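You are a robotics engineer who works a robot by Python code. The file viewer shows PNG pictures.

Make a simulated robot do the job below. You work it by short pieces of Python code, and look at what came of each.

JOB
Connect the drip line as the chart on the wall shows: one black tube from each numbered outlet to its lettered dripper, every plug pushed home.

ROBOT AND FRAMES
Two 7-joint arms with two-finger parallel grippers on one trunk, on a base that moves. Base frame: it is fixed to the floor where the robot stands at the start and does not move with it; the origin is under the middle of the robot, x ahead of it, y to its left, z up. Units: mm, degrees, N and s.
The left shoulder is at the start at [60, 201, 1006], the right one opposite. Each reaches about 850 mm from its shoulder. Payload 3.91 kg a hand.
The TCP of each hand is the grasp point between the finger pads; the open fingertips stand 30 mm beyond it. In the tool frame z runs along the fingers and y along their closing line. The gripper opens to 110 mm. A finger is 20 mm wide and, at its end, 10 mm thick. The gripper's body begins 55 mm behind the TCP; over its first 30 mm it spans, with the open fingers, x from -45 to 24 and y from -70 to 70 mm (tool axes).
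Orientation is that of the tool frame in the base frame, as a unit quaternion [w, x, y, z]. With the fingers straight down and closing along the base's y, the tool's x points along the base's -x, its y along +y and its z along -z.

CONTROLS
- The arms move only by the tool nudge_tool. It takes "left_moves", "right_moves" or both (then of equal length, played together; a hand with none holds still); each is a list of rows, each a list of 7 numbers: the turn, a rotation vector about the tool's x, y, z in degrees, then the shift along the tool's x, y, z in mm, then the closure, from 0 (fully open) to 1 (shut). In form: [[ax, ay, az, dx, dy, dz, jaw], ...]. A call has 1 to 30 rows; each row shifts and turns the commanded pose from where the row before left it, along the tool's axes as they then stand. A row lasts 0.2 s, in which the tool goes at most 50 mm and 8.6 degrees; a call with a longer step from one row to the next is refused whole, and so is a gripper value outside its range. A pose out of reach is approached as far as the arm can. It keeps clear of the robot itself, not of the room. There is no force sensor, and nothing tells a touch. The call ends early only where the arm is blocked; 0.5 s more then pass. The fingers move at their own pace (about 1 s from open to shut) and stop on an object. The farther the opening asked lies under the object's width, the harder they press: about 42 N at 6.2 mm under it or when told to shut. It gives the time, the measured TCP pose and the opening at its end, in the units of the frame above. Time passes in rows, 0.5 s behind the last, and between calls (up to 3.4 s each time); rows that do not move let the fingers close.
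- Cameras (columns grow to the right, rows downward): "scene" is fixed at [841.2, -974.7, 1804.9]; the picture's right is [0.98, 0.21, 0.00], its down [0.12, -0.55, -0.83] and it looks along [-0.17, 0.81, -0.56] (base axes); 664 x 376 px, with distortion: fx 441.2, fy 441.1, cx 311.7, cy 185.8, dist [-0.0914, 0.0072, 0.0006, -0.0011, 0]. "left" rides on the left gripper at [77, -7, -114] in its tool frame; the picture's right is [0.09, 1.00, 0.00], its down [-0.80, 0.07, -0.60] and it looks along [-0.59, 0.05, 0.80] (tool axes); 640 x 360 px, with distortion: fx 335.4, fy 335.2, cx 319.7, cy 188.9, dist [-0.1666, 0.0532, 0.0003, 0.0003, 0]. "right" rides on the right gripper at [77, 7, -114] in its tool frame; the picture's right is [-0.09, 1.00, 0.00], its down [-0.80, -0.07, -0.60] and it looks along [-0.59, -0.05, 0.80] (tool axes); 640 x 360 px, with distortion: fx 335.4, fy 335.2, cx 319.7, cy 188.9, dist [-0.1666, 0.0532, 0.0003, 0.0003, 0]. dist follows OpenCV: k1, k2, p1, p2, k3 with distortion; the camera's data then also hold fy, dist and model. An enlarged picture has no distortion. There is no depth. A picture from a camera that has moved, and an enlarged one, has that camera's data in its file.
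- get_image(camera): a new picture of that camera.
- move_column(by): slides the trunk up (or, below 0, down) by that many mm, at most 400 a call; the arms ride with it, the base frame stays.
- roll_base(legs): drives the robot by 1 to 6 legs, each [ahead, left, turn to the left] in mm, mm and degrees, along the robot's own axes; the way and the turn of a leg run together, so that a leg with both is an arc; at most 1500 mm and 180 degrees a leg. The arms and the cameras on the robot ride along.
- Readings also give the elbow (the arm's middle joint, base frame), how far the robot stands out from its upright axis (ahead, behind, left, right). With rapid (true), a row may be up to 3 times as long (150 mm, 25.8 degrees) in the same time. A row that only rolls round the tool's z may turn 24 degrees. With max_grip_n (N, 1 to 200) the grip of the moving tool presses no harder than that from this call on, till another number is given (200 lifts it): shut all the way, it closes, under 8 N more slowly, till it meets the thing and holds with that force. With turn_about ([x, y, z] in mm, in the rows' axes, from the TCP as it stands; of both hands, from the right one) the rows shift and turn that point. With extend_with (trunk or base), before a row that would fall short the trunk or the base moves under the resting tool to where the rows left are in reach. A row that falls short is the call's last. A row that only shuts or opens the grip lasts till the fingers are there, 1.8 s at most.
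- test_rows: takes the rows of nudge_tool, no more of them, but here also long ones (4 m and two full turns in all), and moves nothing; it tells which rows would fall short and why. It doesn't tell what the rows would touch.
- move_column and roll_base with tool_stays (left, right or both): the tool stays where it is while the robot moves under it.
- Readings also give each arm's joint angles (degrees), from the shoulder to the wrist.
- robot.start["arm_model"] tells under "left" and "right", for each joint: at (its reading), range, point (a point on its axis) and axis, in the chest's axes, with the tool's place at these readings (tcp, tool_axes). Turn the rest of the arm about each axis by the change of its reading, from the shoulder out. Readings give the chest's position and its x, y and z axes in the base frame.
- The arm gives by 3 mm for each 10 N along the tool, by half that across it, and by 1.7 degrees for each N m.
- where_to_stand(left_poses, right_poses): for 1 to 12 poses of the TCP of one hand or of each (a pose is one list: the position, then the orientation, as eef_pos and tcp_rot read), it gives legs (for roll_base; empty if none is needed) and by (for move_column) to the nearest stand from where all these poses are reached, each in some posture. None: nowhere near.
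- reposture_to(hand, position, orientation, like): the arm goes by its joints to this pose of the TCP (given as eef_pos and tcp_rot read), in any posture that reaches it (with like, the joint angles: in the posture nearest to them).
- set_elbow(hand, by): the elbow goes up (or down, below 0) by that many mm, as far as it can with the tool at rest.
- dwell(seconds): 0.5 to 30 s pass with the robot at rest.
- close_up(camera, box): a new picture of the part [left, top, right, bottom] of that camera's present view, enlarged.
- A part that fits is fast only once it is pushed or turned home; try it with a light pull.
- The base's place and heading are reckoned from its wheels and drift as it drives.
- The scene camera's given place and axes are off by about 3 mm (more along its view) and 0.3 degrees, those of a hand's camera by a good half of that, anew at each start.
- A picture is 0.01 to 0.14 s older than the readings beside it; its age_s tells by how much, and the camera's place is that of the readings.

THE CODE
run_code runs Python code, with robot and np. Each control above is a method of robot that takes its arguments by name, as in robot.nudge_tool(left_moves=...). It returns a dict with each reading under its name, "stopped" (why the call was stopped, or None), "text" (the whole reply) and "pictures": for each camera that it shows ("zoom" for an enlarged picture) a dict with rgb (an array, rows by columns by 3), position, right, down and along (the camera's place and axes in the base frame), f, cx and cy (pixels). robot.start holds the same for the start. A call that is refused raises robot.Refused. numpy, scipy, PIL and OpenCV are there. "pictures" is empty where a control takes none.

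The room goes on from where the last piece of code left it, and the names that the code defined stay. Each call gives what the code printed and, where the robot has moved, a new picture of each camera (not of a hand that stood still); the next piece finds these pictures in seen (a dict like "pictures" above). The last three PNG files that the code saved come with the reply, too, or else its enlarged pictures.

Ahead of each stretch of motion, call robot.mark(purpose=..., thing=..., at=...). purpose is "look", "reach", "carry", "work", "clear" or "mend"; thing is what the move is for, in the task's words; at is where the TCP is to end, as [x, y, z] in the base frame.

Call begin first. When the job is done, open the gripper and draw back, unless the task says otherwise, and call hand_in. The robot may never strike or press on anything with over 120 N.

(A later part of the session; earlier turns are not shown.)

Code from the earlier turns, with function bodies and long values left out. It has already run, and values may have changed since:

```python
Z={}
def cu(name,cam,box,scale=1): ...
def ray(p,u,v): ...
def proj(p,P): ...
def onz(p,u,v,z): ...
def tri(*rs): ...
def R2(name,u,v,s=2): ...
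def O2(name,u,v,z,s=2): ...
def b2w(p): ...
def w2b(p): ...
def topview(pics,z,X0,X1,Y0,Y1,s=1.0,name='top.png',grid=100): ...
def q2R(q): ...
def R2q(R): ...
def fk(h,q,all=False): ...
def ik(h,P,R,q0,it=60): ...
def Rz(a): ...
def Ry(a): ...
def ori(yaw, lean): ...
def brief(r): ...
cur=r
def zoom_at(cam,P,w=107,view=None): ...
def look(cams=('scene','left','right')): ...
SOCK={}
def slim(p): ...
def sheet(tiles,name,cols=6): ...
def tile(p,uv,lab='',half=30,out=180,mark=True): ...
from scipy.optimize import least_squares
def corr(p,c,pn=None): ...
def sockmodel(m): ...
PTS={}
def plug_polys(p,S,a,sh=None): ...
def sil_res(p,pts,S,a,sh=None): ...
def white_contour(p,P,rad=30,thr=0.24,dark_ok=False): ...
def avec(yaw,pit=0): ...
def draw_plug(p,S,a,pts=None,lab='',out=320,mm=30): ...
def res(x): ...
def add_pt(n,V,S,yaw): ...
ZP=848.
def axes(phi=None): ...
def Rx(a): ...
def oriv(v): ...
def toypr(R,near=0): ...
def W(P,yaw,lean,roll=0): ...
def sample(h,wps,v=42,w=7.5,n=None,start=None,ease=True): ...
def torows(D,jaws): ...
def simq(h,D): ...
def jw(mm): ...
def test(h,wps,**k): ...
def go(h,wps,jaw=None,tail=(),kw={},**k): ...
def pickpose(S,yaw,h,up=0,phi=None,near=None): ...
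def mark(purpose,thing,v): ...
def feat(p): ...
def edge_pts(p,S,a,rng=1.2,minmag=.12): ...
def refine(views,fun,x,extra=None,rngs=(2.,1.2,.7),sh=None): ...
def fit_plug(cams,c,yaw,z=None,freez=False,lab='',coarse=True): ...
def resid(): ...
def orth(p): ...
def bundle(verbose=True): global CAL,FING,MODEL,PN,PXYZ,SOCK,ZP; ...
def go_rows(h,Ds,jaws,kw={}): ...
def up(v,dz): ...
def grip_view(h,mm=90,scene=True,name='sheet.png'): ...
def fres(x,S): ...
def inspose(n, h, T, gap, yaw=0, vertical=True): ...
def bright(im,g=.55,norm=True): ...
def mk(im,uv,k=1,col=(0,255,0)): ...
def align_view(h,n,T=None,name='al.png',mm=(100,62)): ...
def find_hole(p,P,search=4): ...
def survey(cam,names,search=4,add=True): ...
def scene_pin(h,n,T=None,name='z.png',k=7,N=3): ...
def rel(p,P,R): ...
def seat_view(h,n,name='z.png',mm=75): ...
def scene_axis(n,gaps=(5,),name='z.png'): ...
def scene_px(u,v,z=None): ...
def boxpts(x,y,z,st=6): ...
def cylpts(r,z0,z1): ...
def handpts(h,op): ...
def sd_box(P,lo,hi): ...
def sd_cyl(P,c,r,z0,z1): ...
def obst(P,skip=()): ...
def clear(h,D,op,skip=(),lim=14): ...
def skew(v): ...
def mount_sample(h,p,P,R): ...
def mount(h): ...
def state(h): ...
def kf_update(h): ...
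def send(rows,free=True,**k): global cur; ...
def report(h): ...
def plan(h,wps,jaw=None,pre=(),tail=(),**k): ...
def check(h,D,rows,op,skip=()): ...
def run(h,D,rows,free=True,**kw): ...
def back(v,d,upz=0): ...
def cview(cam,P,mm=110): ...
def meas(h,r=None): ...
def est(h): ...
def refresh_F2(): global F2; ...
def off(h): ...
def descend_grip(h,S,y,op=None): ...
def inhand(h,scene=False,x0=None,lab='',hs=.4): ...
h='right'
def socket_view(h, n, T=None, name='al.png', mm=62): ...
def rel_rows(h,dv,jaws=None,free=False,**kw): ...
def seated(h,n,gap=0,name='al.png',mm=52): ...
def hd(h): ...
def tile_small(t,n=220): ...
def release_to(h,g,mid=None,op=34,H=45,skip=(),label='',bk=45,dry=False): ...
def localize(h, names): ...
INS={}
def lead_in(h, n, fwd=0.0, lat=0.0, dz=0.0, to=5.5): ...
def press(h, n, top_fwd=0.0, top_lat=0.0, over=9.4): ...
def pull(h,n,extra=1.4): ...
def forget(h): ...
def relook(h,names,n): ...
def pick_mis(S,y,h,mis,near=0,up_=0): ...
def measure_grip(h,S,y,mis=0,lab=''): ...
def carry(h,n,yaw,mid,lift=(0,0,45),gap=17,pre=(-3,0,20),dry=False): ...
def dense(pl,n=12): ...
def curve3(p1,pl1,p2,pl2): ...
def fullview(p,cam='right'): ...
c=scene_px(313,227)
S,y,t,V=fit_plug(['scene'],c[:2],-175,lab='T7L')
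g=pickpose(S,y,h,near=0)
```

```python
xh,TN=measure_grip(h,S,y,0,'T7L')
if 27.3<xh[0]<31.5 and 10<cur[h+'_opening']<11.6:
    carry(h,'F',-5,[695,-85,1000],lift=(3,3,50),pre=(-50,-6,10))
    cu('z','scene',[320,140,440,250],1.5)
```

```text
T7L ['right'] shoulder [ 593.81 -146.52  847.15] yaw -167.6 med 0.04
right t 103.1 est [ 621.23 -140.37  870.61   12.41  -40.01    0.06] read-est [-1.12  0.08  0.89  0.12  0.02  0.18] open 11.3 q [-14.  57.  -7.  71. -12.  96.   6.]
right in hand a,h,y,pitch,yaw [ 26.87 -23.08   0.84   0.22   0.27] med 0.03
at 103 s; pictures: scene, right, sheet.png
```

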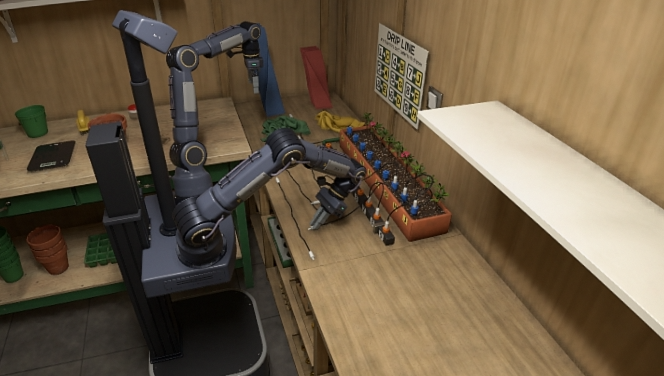

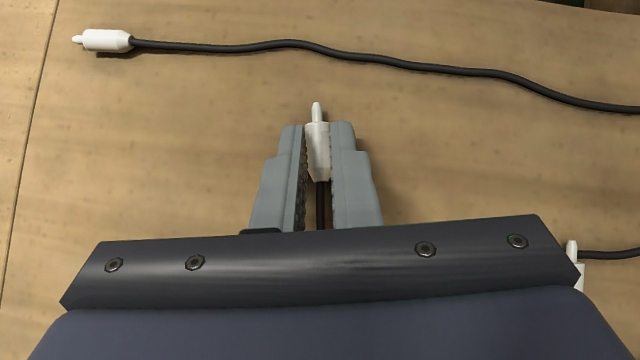

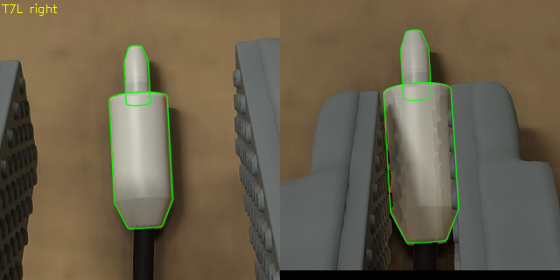

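```python
F_,L_=hd(h);mark('mend','other plug of the black tube for dripper F',state(h))
rel_rows(h,[[0,0,0],2.2*F_+[0,0,.2],[0,0,0]],[jw(17),jw(17),1.],free=True)
xh,TH,t=inhand(h);TN=(TH[0],axes()[0]);sheet(tile_small(t,280),'sheet.png',1)
if 27.6<xh[0]<31.5 and 10<cur[h+'_opening']<11.6:
    carry(h,'F',-5,[695,-85,1000],lift=(3,3,50),pre=(-50,-6,10))
    cu('z','scene',[320,140,440,250],1.5)
```

```text
right t 104.7 est [ 623.4  -140.07  870.88   12.43  -39.96    0.03] read-est [ 0.05 -0.55  0.42  0.07  0.22 -0.16] open 11.3 q [-14.  58.  -7.  71. -12.  96.   6.]
right in hand a,h,y,pitch,yaw [ 29.81 -22.98   0.79   0.63   0.1 ] med 0.04
clear {}
15 rows; every row is in reach | q min [-39.  34. -26.  65. -40.  28.   7.] max [-15.  56.  -6.  84. -12.  97.  55.] step 7.0
right t 108.2 est [887.51 -33.13 996.02  -5.02  50.02   0.01] read-est [ 1.4   1.66  1.18 -0.14  0.03  0.05] open 11.3 q [-36.  56. -26.  65. -39.  28.  54.]
z {'position': array([ 841.2, -974.7, 1804.9]), 'right': array([0.98, 0.21, 0.  ]), 'down': array([ 0.12, -0.55, -0.83]), 'along': array([-0.17,  0.81, -0.56]), 'f': 1495.0, 'cx': 98.0, 'cy': 156.8, 'age_s': 0.034} (377, 664, 3)
at 108 s; pictures: scene, right, sheet.png, z.png
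```

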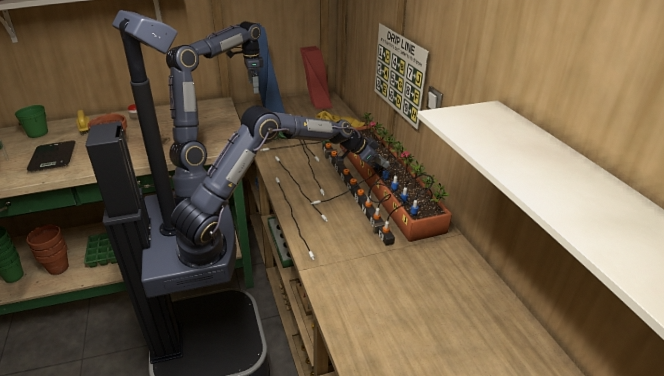

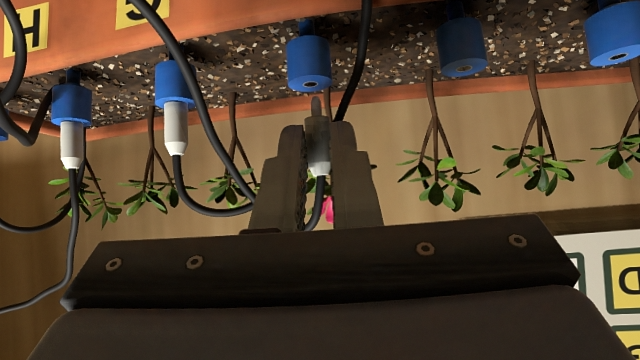

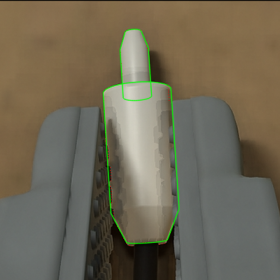

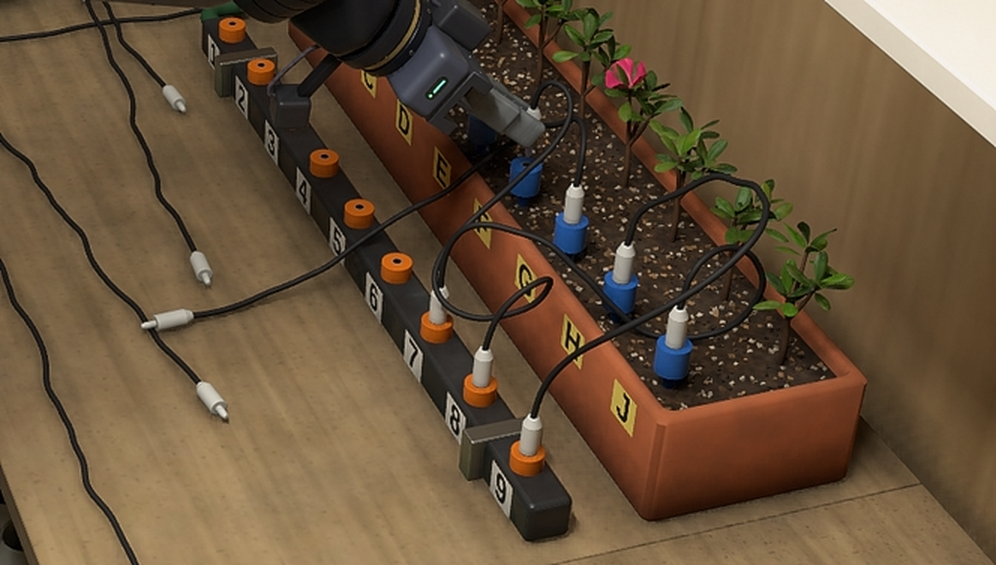

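```python
tl=relook(h,['D','E','F'],'F')
```

```text
right D off mm [-0.75 -0.57] 1.68
right E off mm [-1.3  -0.11] 0.53
right F off mm [-1.57 -0.03] 1.31
pose fix [ 0.1   1.09 -0.05  0.04  0.01  0.01] model [813.75  37.23 885.     0.03  -0.01   0.77  73.95  95.02   0.29  63.84]
shoulder-socket [ 1.35  1.81 17.38] tip [1.36 1.82 6.38] 11.3 px/mm
at 108 s; pictures: al.png
```

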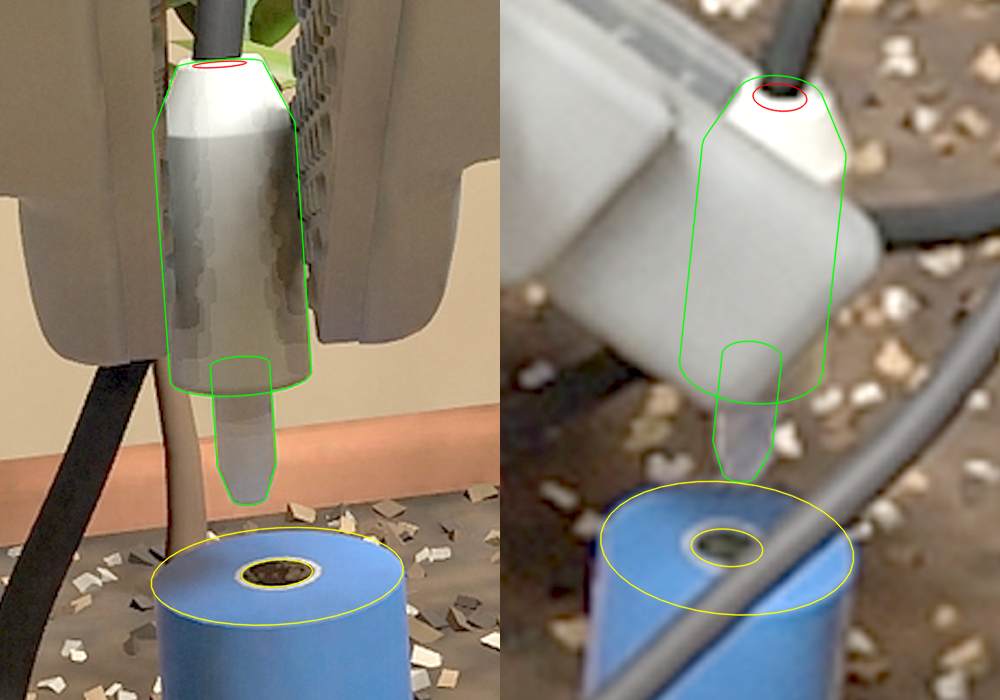

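```python
lead_in(h,'F',fwd=0.4,lat=.1)
```

```text
right t 109.0 est [886.45 -35.06 984.15  -5.02  50.02   0.01] read-est [-0.33  1.81  2.35 -0.09  0.3   0.1 ] open 11.3 q [-37.  56. -27.  66. -40.  26.  56.]
at 109 s; pictures: scene, right, al.png
```

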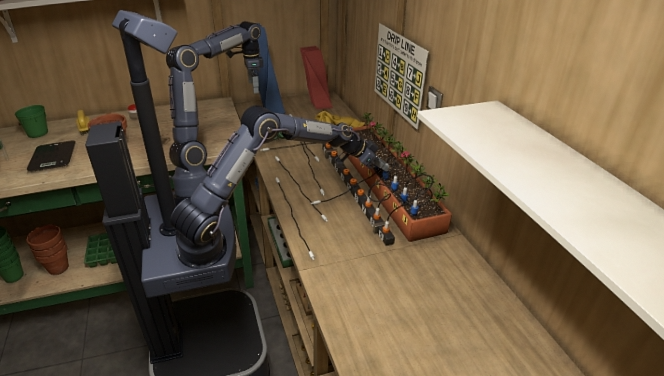

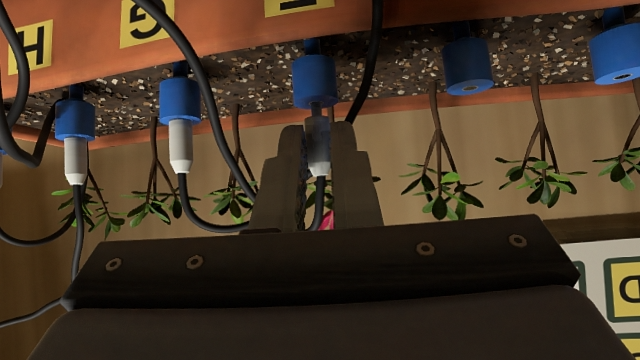

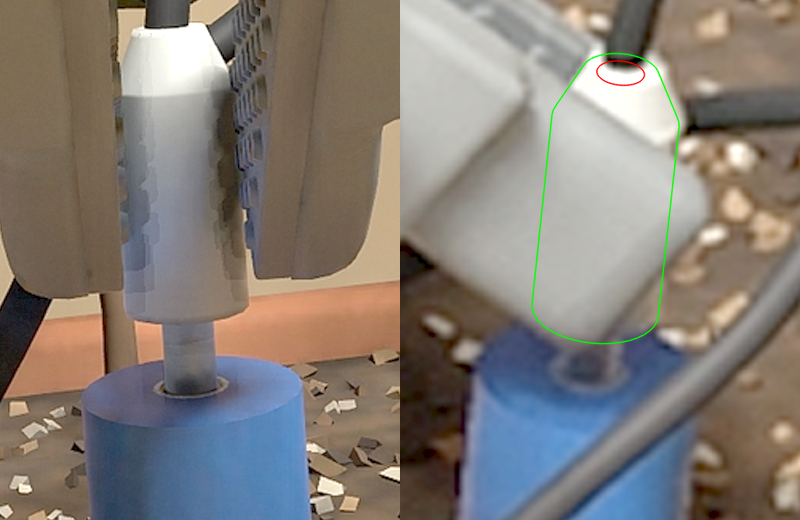

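```python
INS[h]['gap']+=.7
press(h,'F',top_fwd=.5);pull(h,'F')
cu('z','scene',[270,140,370,225],2);
```

```text
right t 110.1 est [888.25 -35.22 968.55  -5.02  50.02   0.01] read-est [-2.    1.79  9.45  0.01  1.1   0.14] open 11.3 q [-37.  58. -29.  67. -40.  23.  58.]
right t 110.8 est [885.32 -34.96 979.35  -5.02  50.02   0.01] read-est [ 1.37  1.52 -0.95  0.21  0.27 -0.05] open 11.3 q [-37.  57. -28.  67. -40.  24.  56.]
z {'position': array([ 841.2, -974.7, 1804.9]), 'right': array([0.98, 0.21, 0.  ]), 'down': array([ 0.12, -0.55, -0.83]), 'along': array([-0.17,  0.81, -0.56]), 'f': 1950.5, 'cx': 295.0, 'cy': 202.9, 'age_s': 0.014} (377, 664, 3)
at 111 s; pictures: scene, right, al.png, pull.png, z.png
```

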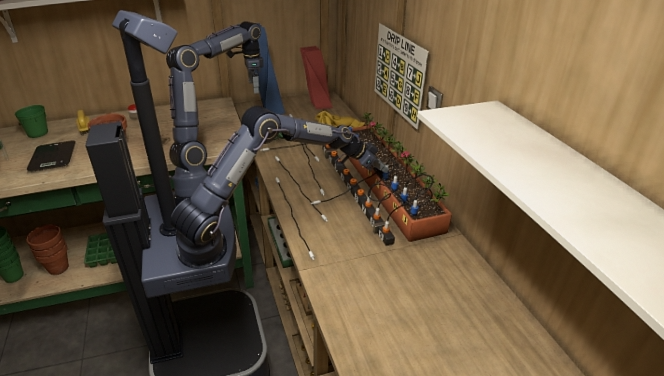

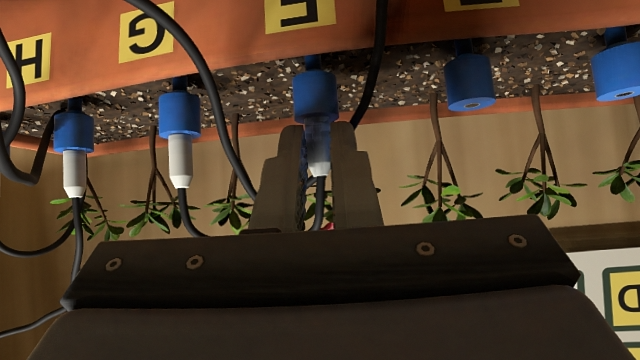

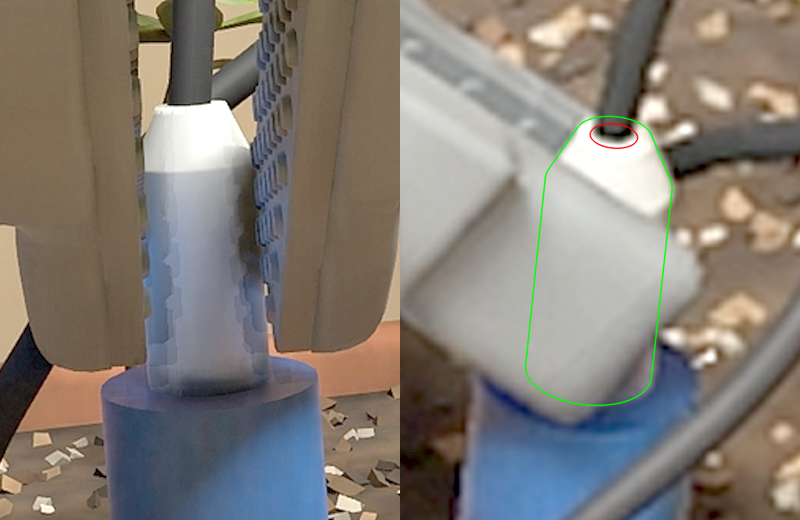

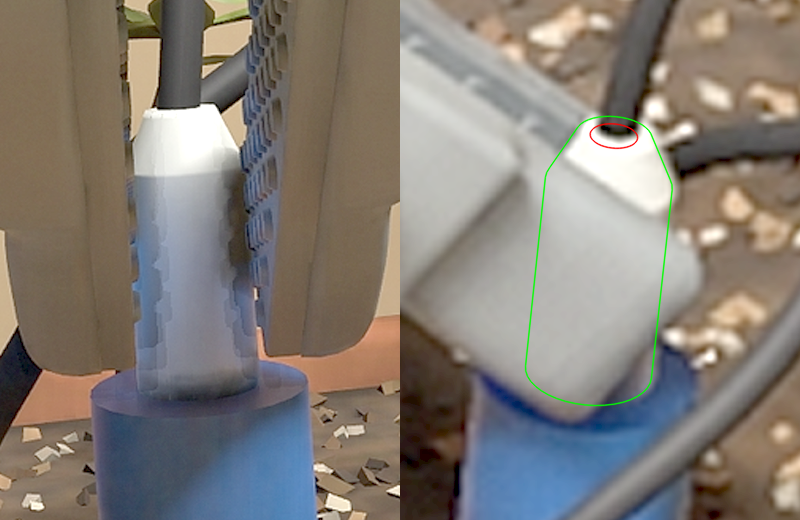

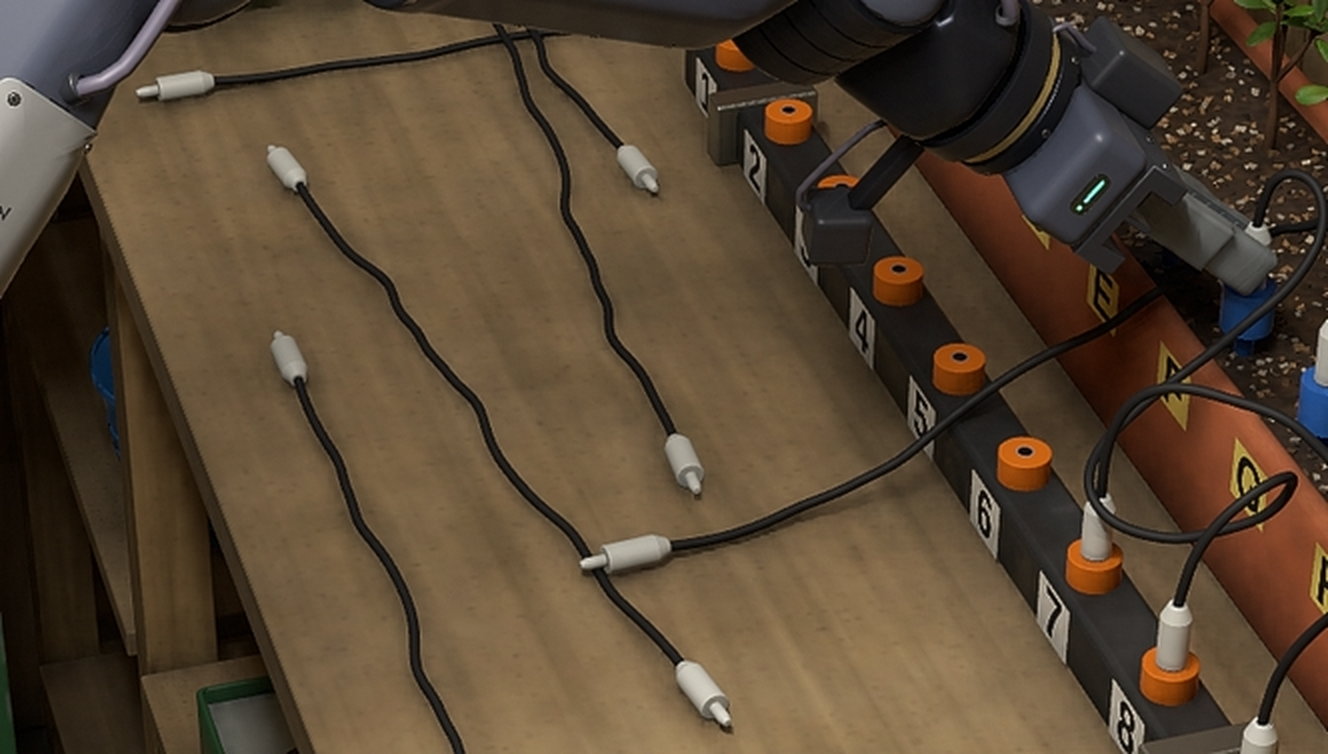

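```python
c=w2b(onz(corr(Z['z'],CAL['scene']),636/2,554/2,ZP));print(c)
S,y,t,V=fit_plug(['scene'],c[:2],-172,lab='T6L');sheet(tile_small(t),'sheet.png',1)
PTS_OLD=set(PTS)
g=pickpose(S,y,h,near=0);print(g)
release_to(h,g,[W([725,-10,1005],2,8)],H=40,skip='F',label='other plug of the black tube for outlet 5',bk=55)
```

```text
[655.26 -11.64 847.24]
T6L ['scene'] shoulder [642.23 -10.94 847.24] yaw -174.6 med 0.12
[670.7   -8.26 870.24   5.38 -40.     0.  ]
clear {}
17 rows; every row is in reach | q min [-45.  42. -30.  39. -41.  26.  22.] max [-21.  72.  -2.  80.  -3. 114.  58.] step 8.0
right t 115.0 est [671.    -8.51 909.32   5.3  -39.94  -0.04] read-est [ 0.34 -0.74 -1.52 -0.25  0.09 -0.04] open 33.8 q [-21.  72.  -2.  40.  -3. 113.  22.]
at 115 s; pictures: scene, right, sheet.png
```

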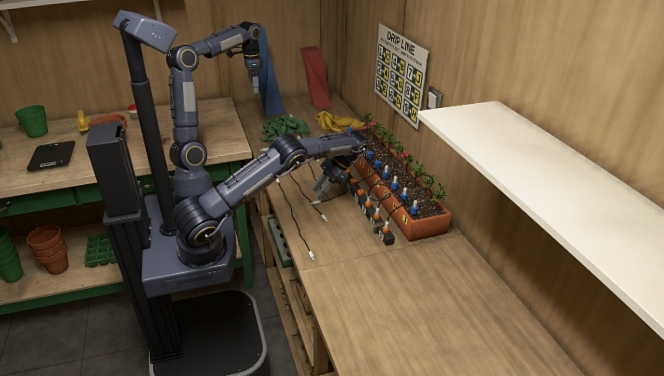

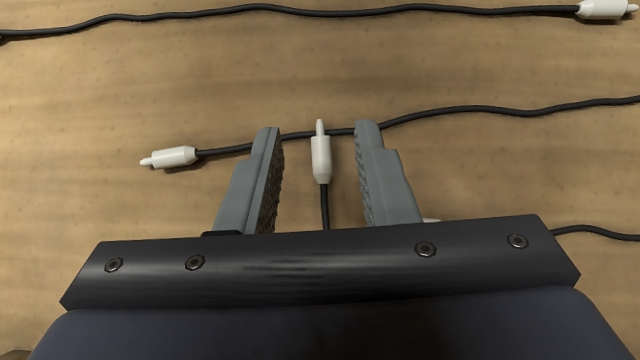

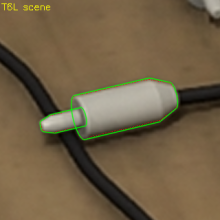

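```python
SA=28.9
xh,TN=measure_grip(h,S,y,0,'T6L')
xh2,TH,t=inhand(h,True,xh);sheet(t,'z.png',2)
```

```text
T6L ['right'] shoulder [642.3  -10.66 847.24] yaw -174.8 med 0.05
right t 117.0 est [671.09  -8.33 869.83   5.23 -39.97  -0.04] read-est [-0.1  -0.73 -0.93 -0.04  0.1  -0.11] open 10.6 q [-20.  75.  -3.  41.  -3. 109.  21.]
right in hand a,h,y,pitch,yaw [ 27.89 -22.07   0.93   0.55   0.17] med 0.07
right in hand a,h,y,pitch,yaw [ 28.27 -23.33   0.87   1.52  -0.01] med 0.08
at 117 s; pictures: scene, right, sheet.png, z.png
```

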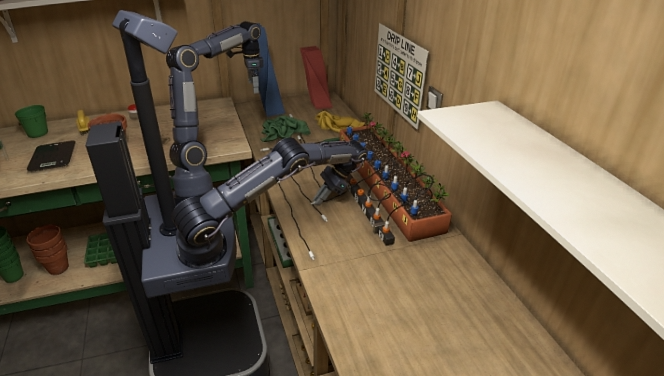

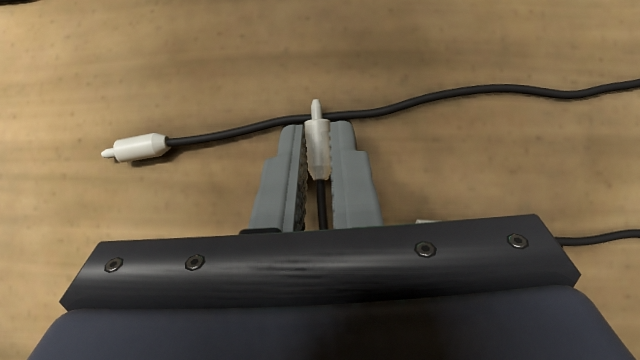

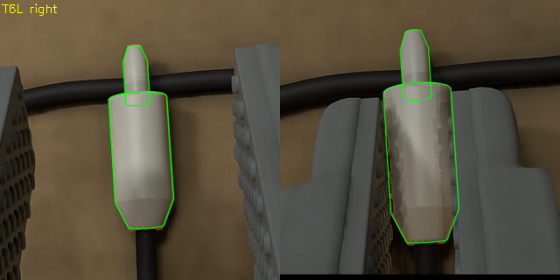

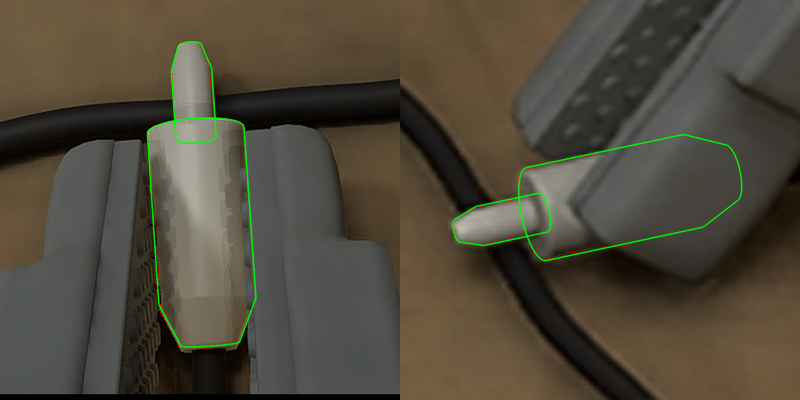

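```python
a,u=axes();d=a+np.tan(np.radians(1.0))*u;TN=(28.1*a-22.8*u+np.array([0,.9,0]),d/np.linalg.norm(d))
carry(h,'5',-8,[725,15,955],lift=(3,0,38),pre=(-12,-2,22))
cu('z','scene',[320,140,440,250],1.5);
```

```text
clear {}
14 rows; every row is in reach | q min [-60.  49. -44.  43. -40.  19.  22.] max [-21.  72.  -3.  83.  -3. 108.  81.] step 9.0
right t 120.3 est [790.16  40.26 929.25  -7.96  50.97  -0.06] read-est [-1.02  1.67 -0.95  0.04 -0.07 -0.16] open 10.6 q [-60.  65. -45.  83. -39.  19.  80.]
z {'position': array([ 841.2, -974.7, 1804.9]), 'right': array([0.98, 0.21, 0.  ]), 'down': array([ 0.12, -0.55, -0.83]), 'along': array([-0.17,  0.81, -0.56]), 'f': 1495.0, 'cx': 98.0, 'cy': 156.8, 'age_s': 0.022} (377, 664, 3)
at 120 s; pictures: scene, right, z.png
```

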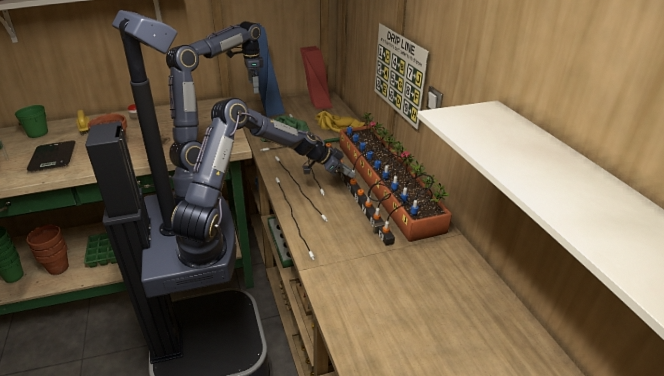

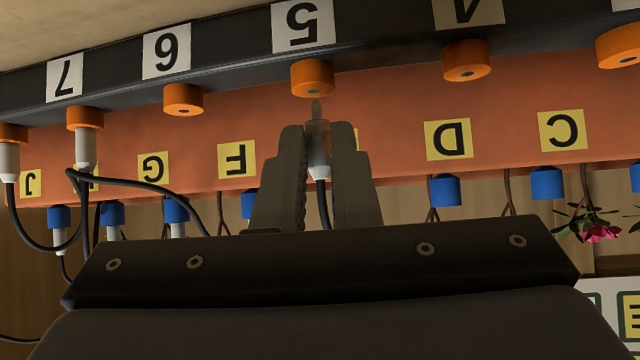

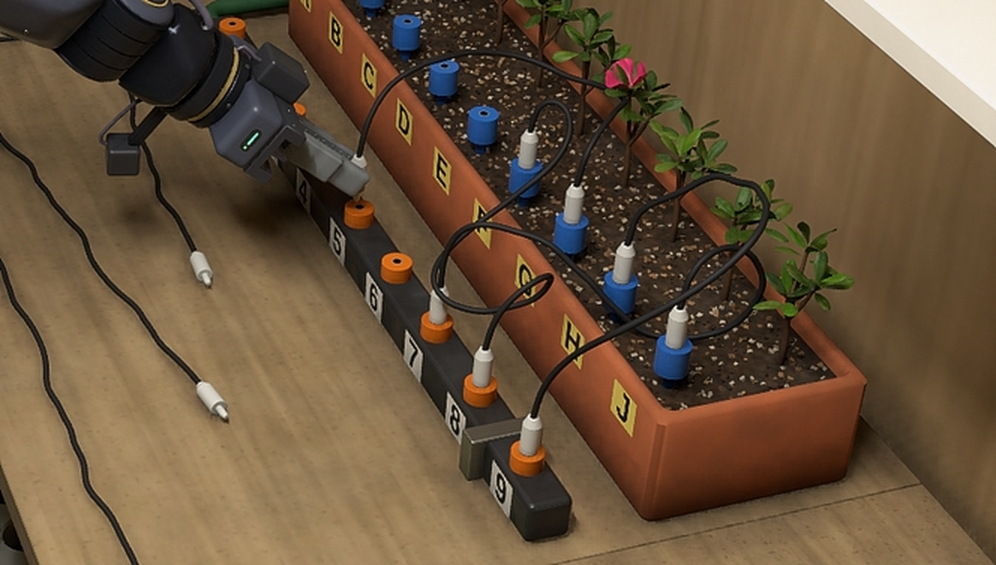

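```python
tl=relook(h,['3','4','5','6'],'5')
```

```text
right 3 off mm [-2.98  1.94] 1.1
right 4 off mm [-0.94  1.15] 1.02
right 5 off mm [-0.07  0.78] 0.37
right 6 off mm [0.51 0.48] 1.08
pose fix [-1.1  -0.25 -0.1  -0.07  0.    0.05] model [813.99  37.2  885.13   0.03  -0.01   0.75  73.95  94.96   0.32  63.85]
shoulder-socket [-1.75  1.09 16.24] tip [-1.77  1.07  5.24] 11.3 px/mm
at 120 s; pictures: al.png
```

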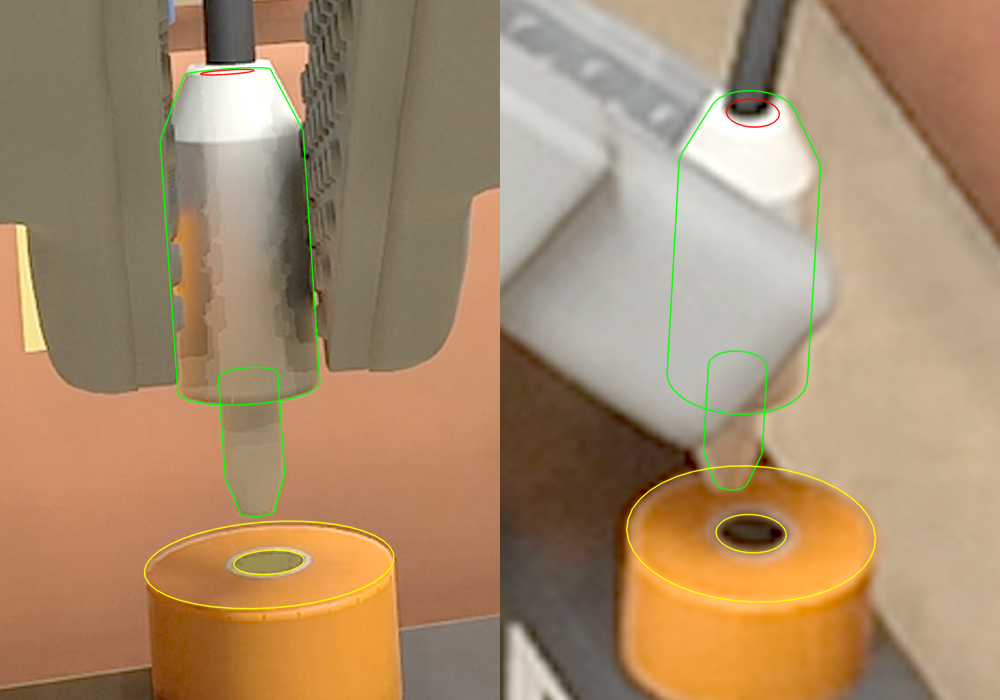

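```python
lead_in(h,'5',fwd=-.6,dz=.3)
```

```text
right t 121.3 est [793.2   38.99 918.21  -7.96  50.97  -0.06] read-est [-0.47  1.8   1.99  0.08  0.2  -0.1 ] open 10.6 q [-60.  66. -45.  83. -39.  17.  81.]
at 121 s; pictures: scene, right, al.png
```

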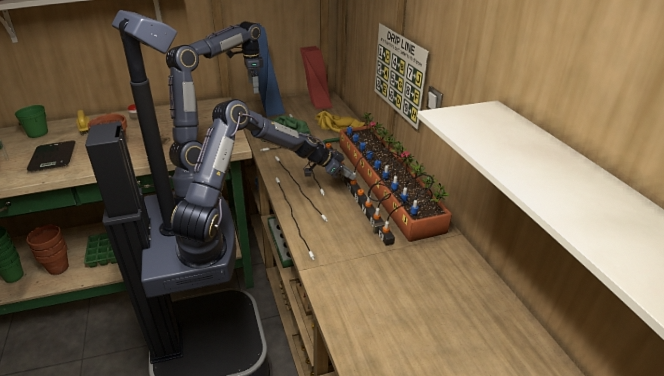

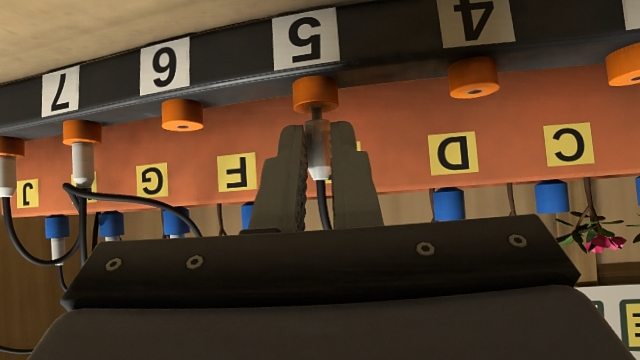

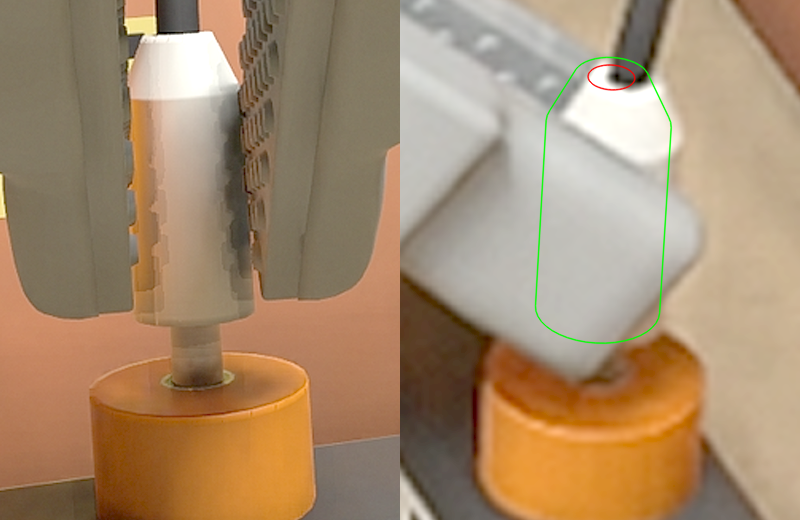

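```python
press(h,'5',top_fwd=1.6);pull(h,'5')
```

```text
right t 122.3 est [794.23  38.85 903.31  -7.96  50.97  -0.06] read-est [-2.08  1.91  8.39  0.33  0.75  0.06] open 10.6 q [-61.  68. -47.  84. -39.  16.  83.]
right t 123.0 est [791.32  39.25 914.11  -7.96  50.97  -0.06] read-est [ 1.31  1.36 -1.91  0.23 -0.3   0.04] open 10.6 q [-60.  67. -46.  84. -38.  16.  81.]
at 123 s; pictures: scene, right, al.png, pull.png
```

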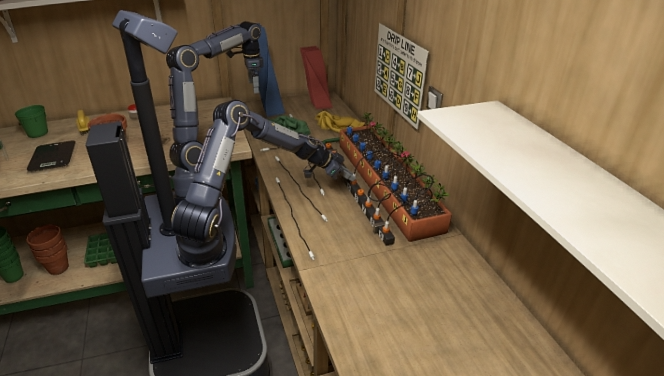

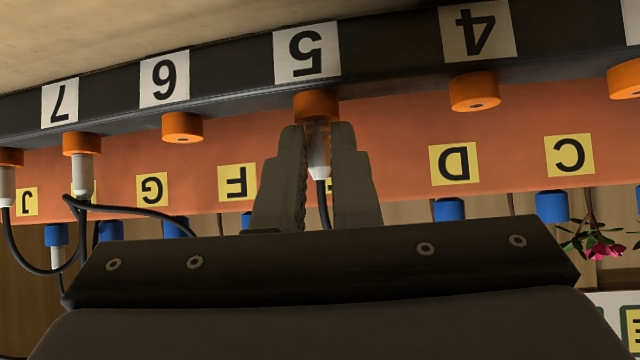

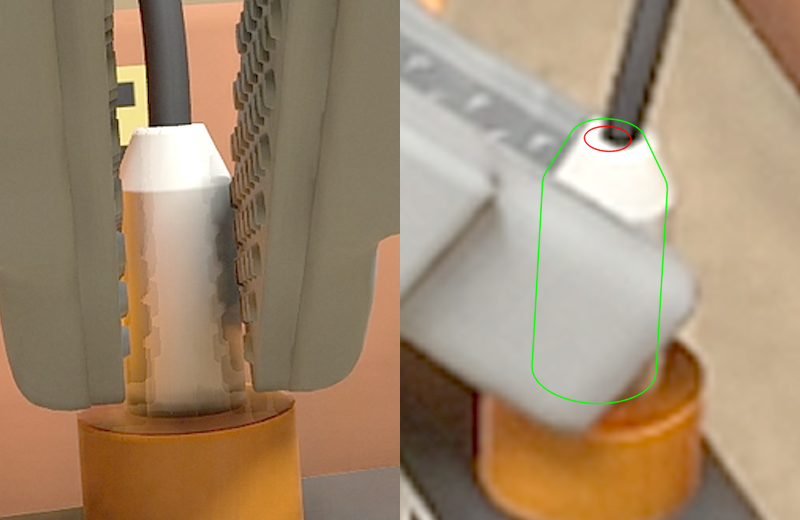

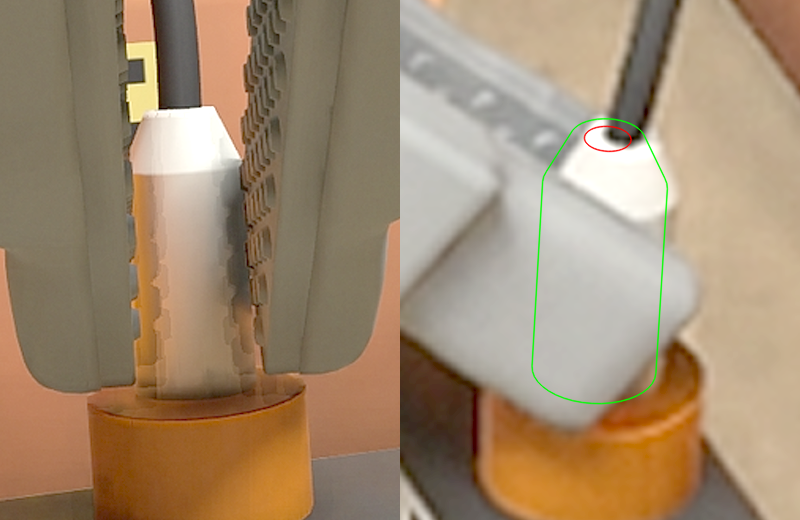

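```python
S,y,t,V=fit_plug(['scene'],(657,-106),-81,lab='T4R')
g=pickpose(S,y,h,near=60);print(g)
release_to(h,g,[W([705,-20,970],48,5)],H=40,skip='5',label='plug of the black tube for dripper E')
```

```text
T4R ['scene'] shoulder [ 655.99 -116.28  847.3 ] yaw -81.5 med 0.08
[651.73 -87.69 870.3   98.48 -40.     0.  ]
clear {}
23 rows; every row is in reach | q min [-67.  39. -46.  69. -53.  18. -40.] max [-20.  65.   9.  94. -23.  87.  81.] step 12.0
right t 128.4 est [651.91 -87.73 909.98  98.58 -40.     0.04] read-est [ 0.14  0.2  -0.78  0.27 -0.03  0.14] open 33.5 q [-30.  52.   2.  86. -53.  84. -40.]
at 128 s; pictures: scene, right, 624_zoom.png
```

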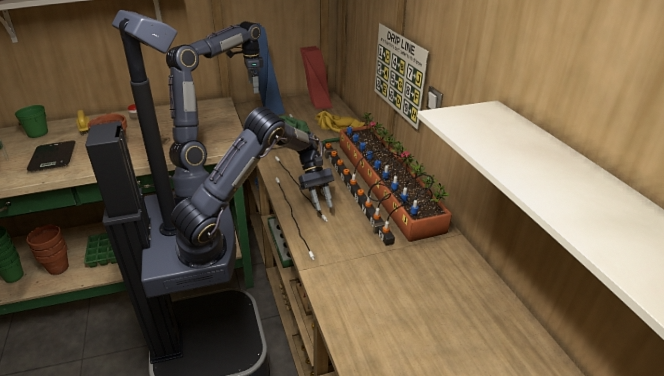

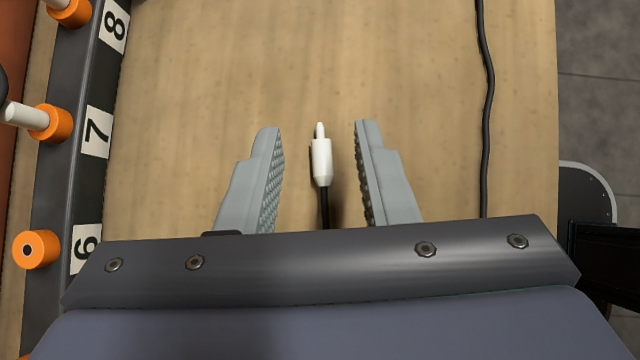

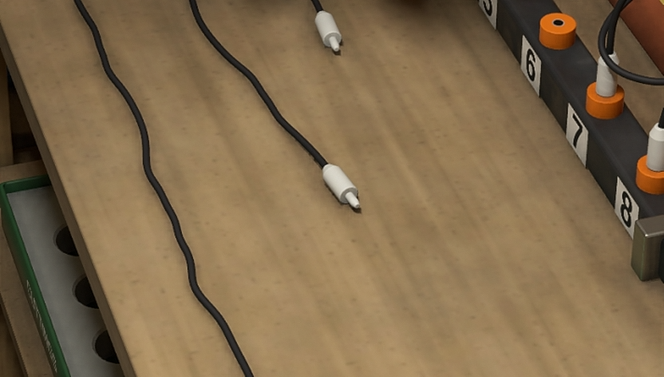

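```python
look();ZS=cu('z','scene',[335,140,425,215],2)
```

```text
z {'position': array([ 841.2, -974.7, 1804.9]), 'right': array([0.98, 0.21, 0.  ]), 'down': array([ 0.12, -0.55, -0.83]), 'along': array([-0.17,  0.81, -0.56]), 'f': 2197.0, 'cx': -10.7, 'cy': 230.0, 'age_s': 0.015} (377, 664, 3)
at 128 s; pictures: z.png
```

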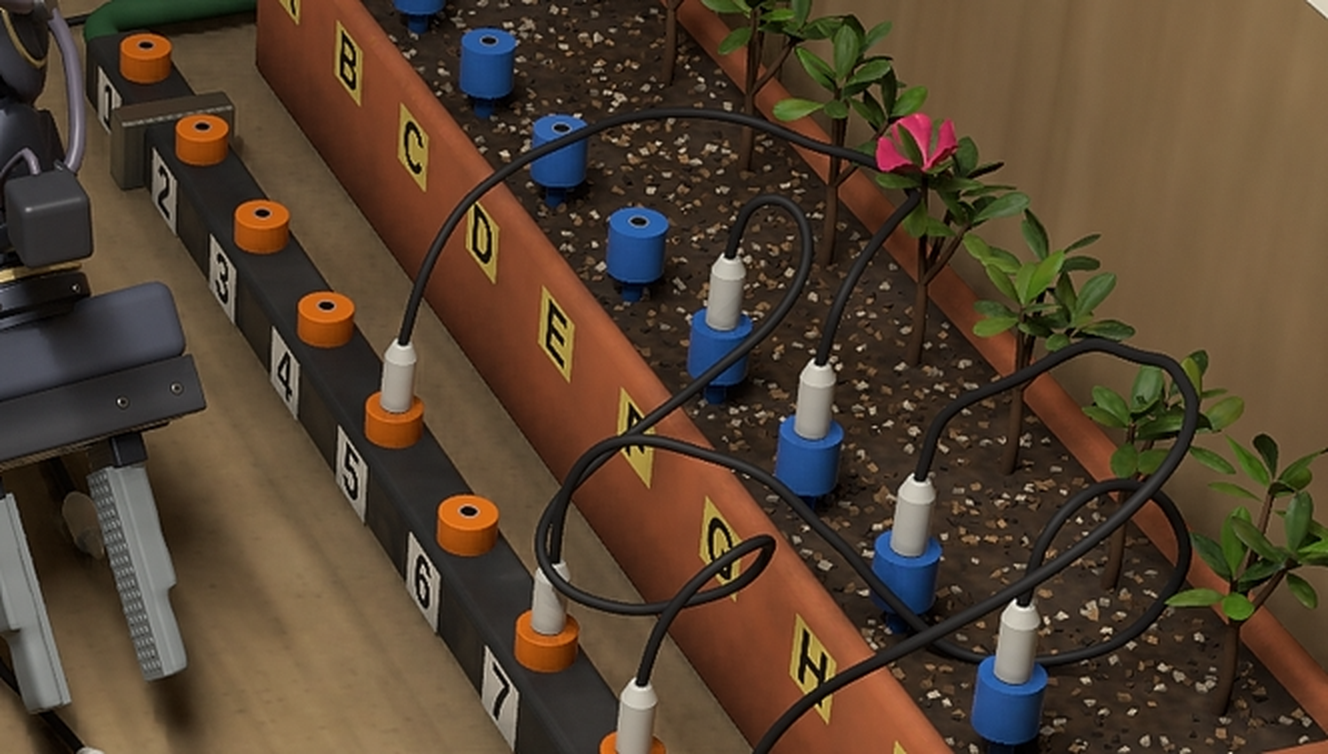

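```python
def fit_tube(p,pl,A,Bp,L=418,N=26,scale=2,ta=(0,0,1),tb=(0,0,1),bulges=((0,0),(0,80),(0,-80))):
    pl=dense((np.array(pl,float)+.5)/scale-.5,6);outs=[]
    s=np.r_[0,np.cumsum(np.linalg.norm(np.diff(pl,axis=0),axis=1))];ds=L/N
    da,db=[np.linalg.norm(b2w(x)-p['position']) for x in (A,Bp)]
    for _,bul in bulges:
        t=np.linspace(0,1,N+1);uv=np.c_[np.interp(t*s[-1],s,pl[:,0]),np.interp(t*s[-1],s,pl[:,1])]
        X=np.array([w2b(o+d*(da+(db-da)*k+bul*np.sin(np.pi*k))) for k,(o,d) in zip(t,[ray(p,*q) for q in uv])])
        def full(x): return np.r_[[A-ds*np.array(ta)],[A],x.reshape(-1,3),[Bp],[Bp-ds*np.array(tb)]]
        def res(x):
            Y=full(x);q=proj(p,b2w(Y[2:-2]));a_,b_=pl[:-1],pl[1:];ab=b_-a_
            tt=np.clip(((q[:,None]-a_)*ab).sum(2)/(ab*ab).sum(1),0,1);dv=q[:,None]-a_-tt[...,None]*ab;dd=np.linalg.norm(dv,axis=2)
            dd=dd+1e3*(np.abs(s[:-1][None]/s[-1]-t[1:-1,None])>.22)
            e=dv[np.arange(len(q)),dd.argmin(1)]*da/p['f']
            return np.r_[e.ravel(),2*(np.linalg.norm(np.diff(Y[1:-1],axis=0),axis=1)-ds),.5*np.diff(Y,2,axis=0).ravel()]
        r=least_squares(res,X[1:-1].ravel(),max_nfev=60);outs.append((r.cost,full(r.x)[1:-1]))
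    outs.sort(key=lambda o:o[0]);print([round(o[0],1) for o in outs]);return outs
top=lambda n:w2b(SOCK[n])+[0,0,27.5]
o=fit_tube(corr(ZS,CAL['scene']),[(402,343),(420,282),(460,212),(520,162),(600,125),(680,113),(760,124),(830,146),(890,163),(918,182),(908,205),(860,262),(832,315),(820,362)],top('5'),top('G'))
for c,Y in o[:3]: print(round(c),Y[::2].round().astype(int).tolist())
```

```text
[np.float64(41.6), np.float64(48.0), np.float64(48.0)]
42 [[814, 37, 913], [817, 28, 943], [819, 13, 972], [821, -5, 998], [825, -27, 1022], [830, -50, 1044], [838, -74, 1064], [851, -99, 1080], [870, -124, 1086], [896, -141, 1081], [921, -139, 1064], [923, -123, 1037], [916, -112, 1008], [911, -109, 976]]
48 [[814, 37, 913], [826, 43, 941], [848, 54, 961], [877, 65, 970], [908, 72, 974], [940, 69, 974], [967, 52, 973], [983, 25, 976], [987, -5, 986], [981, -34, 998], [968, -60, 1010], [947, -84, 1015], [923, -101, 1004], [911, -109, 976]]
48 [[814, 37, 913], [826, 43, 941], [848, 54, 961], [877, 65, 970], [908, 72, 974], [940, 69, 974], [967, 52, 973], [983, 25, 976], [987, -5, 986], [981, -34, 998], [968, -60, 1010], [947, -84, 1015], [923, -101, 1004], [911, -109, 976]]
at 128 s; pictures: none, as the robot has not moved
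```

```python
xh,TN=measure_grip(h,S,y,0,'T4R')
if 27.6<xh[0]<31.5 and 10<cur[h+'_opening']<11.6:
    carry(h,'E',3,[735,-35,1005],lift=(3,3,50),pre=(-20,-3,38))
    cu('z','scene',[290,130,430,240],1.5)
```

```text
T4R ['right'] shoulder [ 655.48 -114.69  847.3 ] yaw -81.3 med 0.01
right t 130.4 est [651.26 -86.11 870.69  98.7  -40.01   0.05] read-est [ 0.57  0.06  0.91 -0.07 -0.03  0.15] open 10.5 q [-30.  57.   2.  86. -54.  80. -37.]
right in hand a,h,y,pitch,yaw [ 29.23 -24.61   0.65   0.28  -0.04] med 0.05
clear {}
20 rows; every row is in reach | q min [-38.  44. -22.  59. -52.  28. -40.] max [-18.  60.   9.  85. -21.  87.  47.] step 9.0
right t 135.4 est [884.2   36.58 995.11   2.94  50.     0.  ] read-est [-0.65 -0.16 -0.31 -0.2  -0.    0.02] open 10.4 q [-38.  59. -24.  61. -34.  28.  47.]
z {'position': array([ 841.2, -974.7, 1804.9]), 'right': array([0.98, 0.21, 0.  ]), 'down': array([ 0.12, -0.55, -0.83]), 'along': array([-0.17,  0.81, -0.56]), 'f': 1497.4, 'cx': 166.1, 'cy': 191.1, 'age_s': 0.028} (377, 664, 3)
at 136 s; pictures: scene, right, sheet.png, z.png
```

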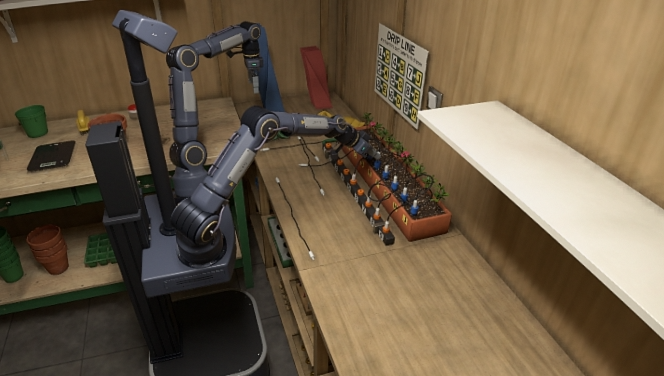

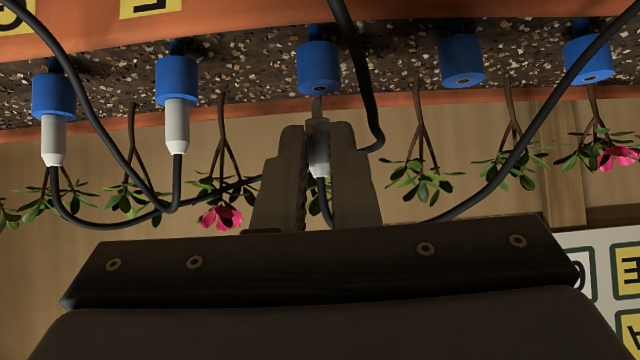

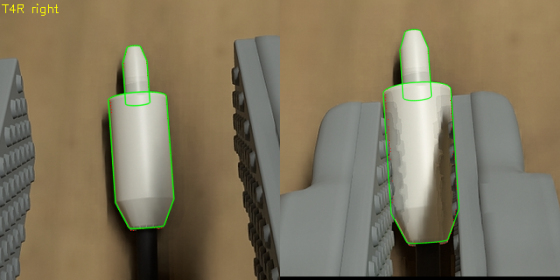

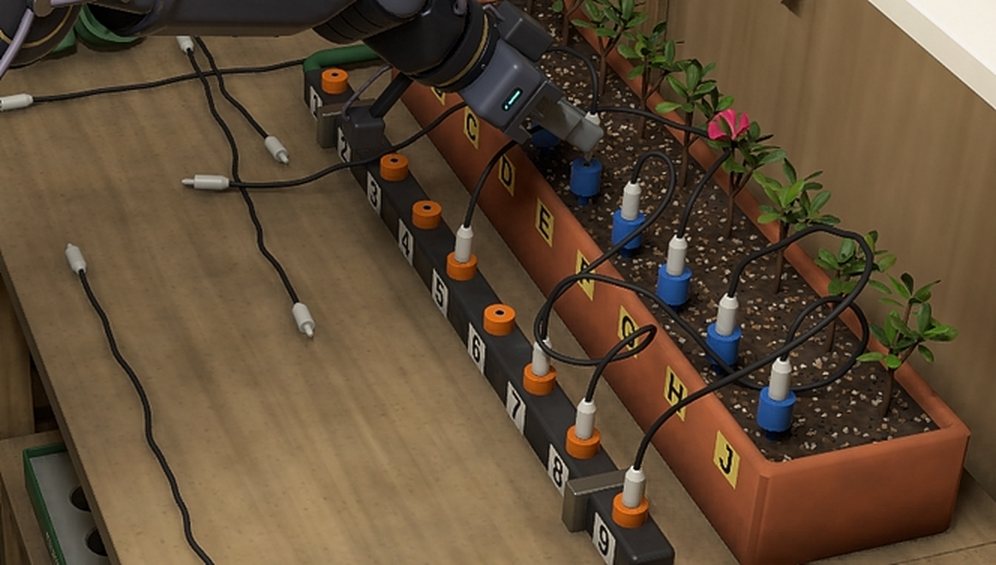

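```python
tl=relook(h,['C','D','E'],'E')
```

```text
right C off mm [2.82 0.08] 1.23
right D off mm [2.46 0.07] 0.97
right E off mm [2.46 0.22] 1.16
pose fix [ 0.37 -1.58 -0.1  -0.01  0.01 -0.1 ] model [813.94  37.4  885.08   0.03  -0.02   0.75  73.99  95.07   0.51  63.79]
shoulder-socket [-0.67 -2.48 16.84] tip [-0.67 -2.48  5.84] 11.3 px/mm
at 136 s; pictures: al.png
```

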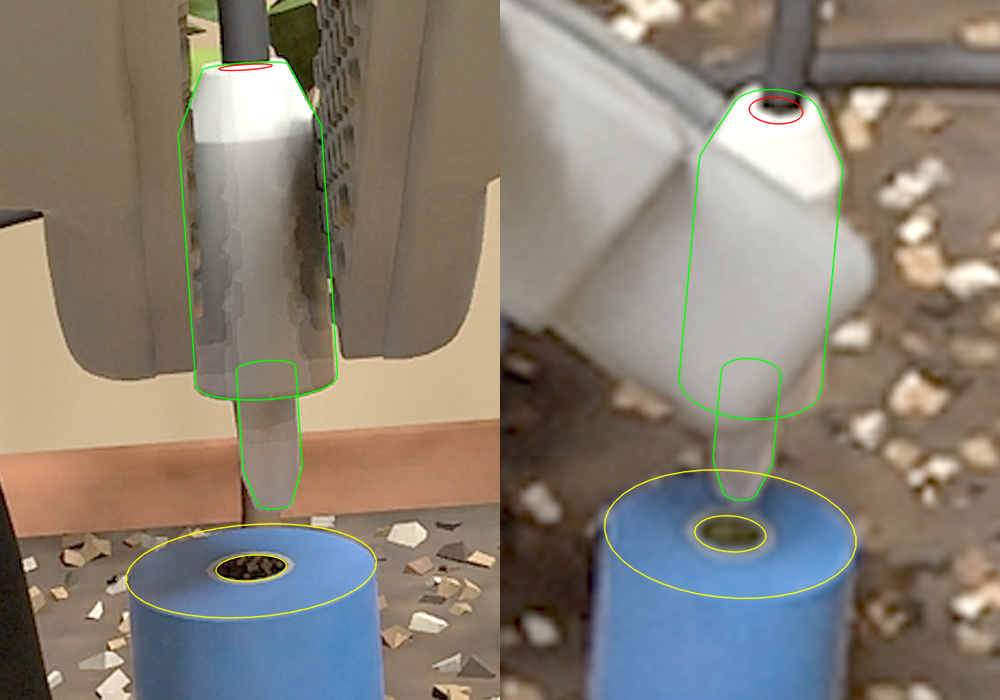

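```python
lead_in(h,'E',fwd=.4)
```

```text
right t 136.8 est [885.17  39.08 983.76   2.94  50.     0.  ] read-est [ 0.71 -1.3   2.24 -0.39  0.2  -0.2 ] open 10.4 q [-39.  61. -24.  61. -35.  27.  48.]
at 137 s; pictures: scene, right, al.png
```

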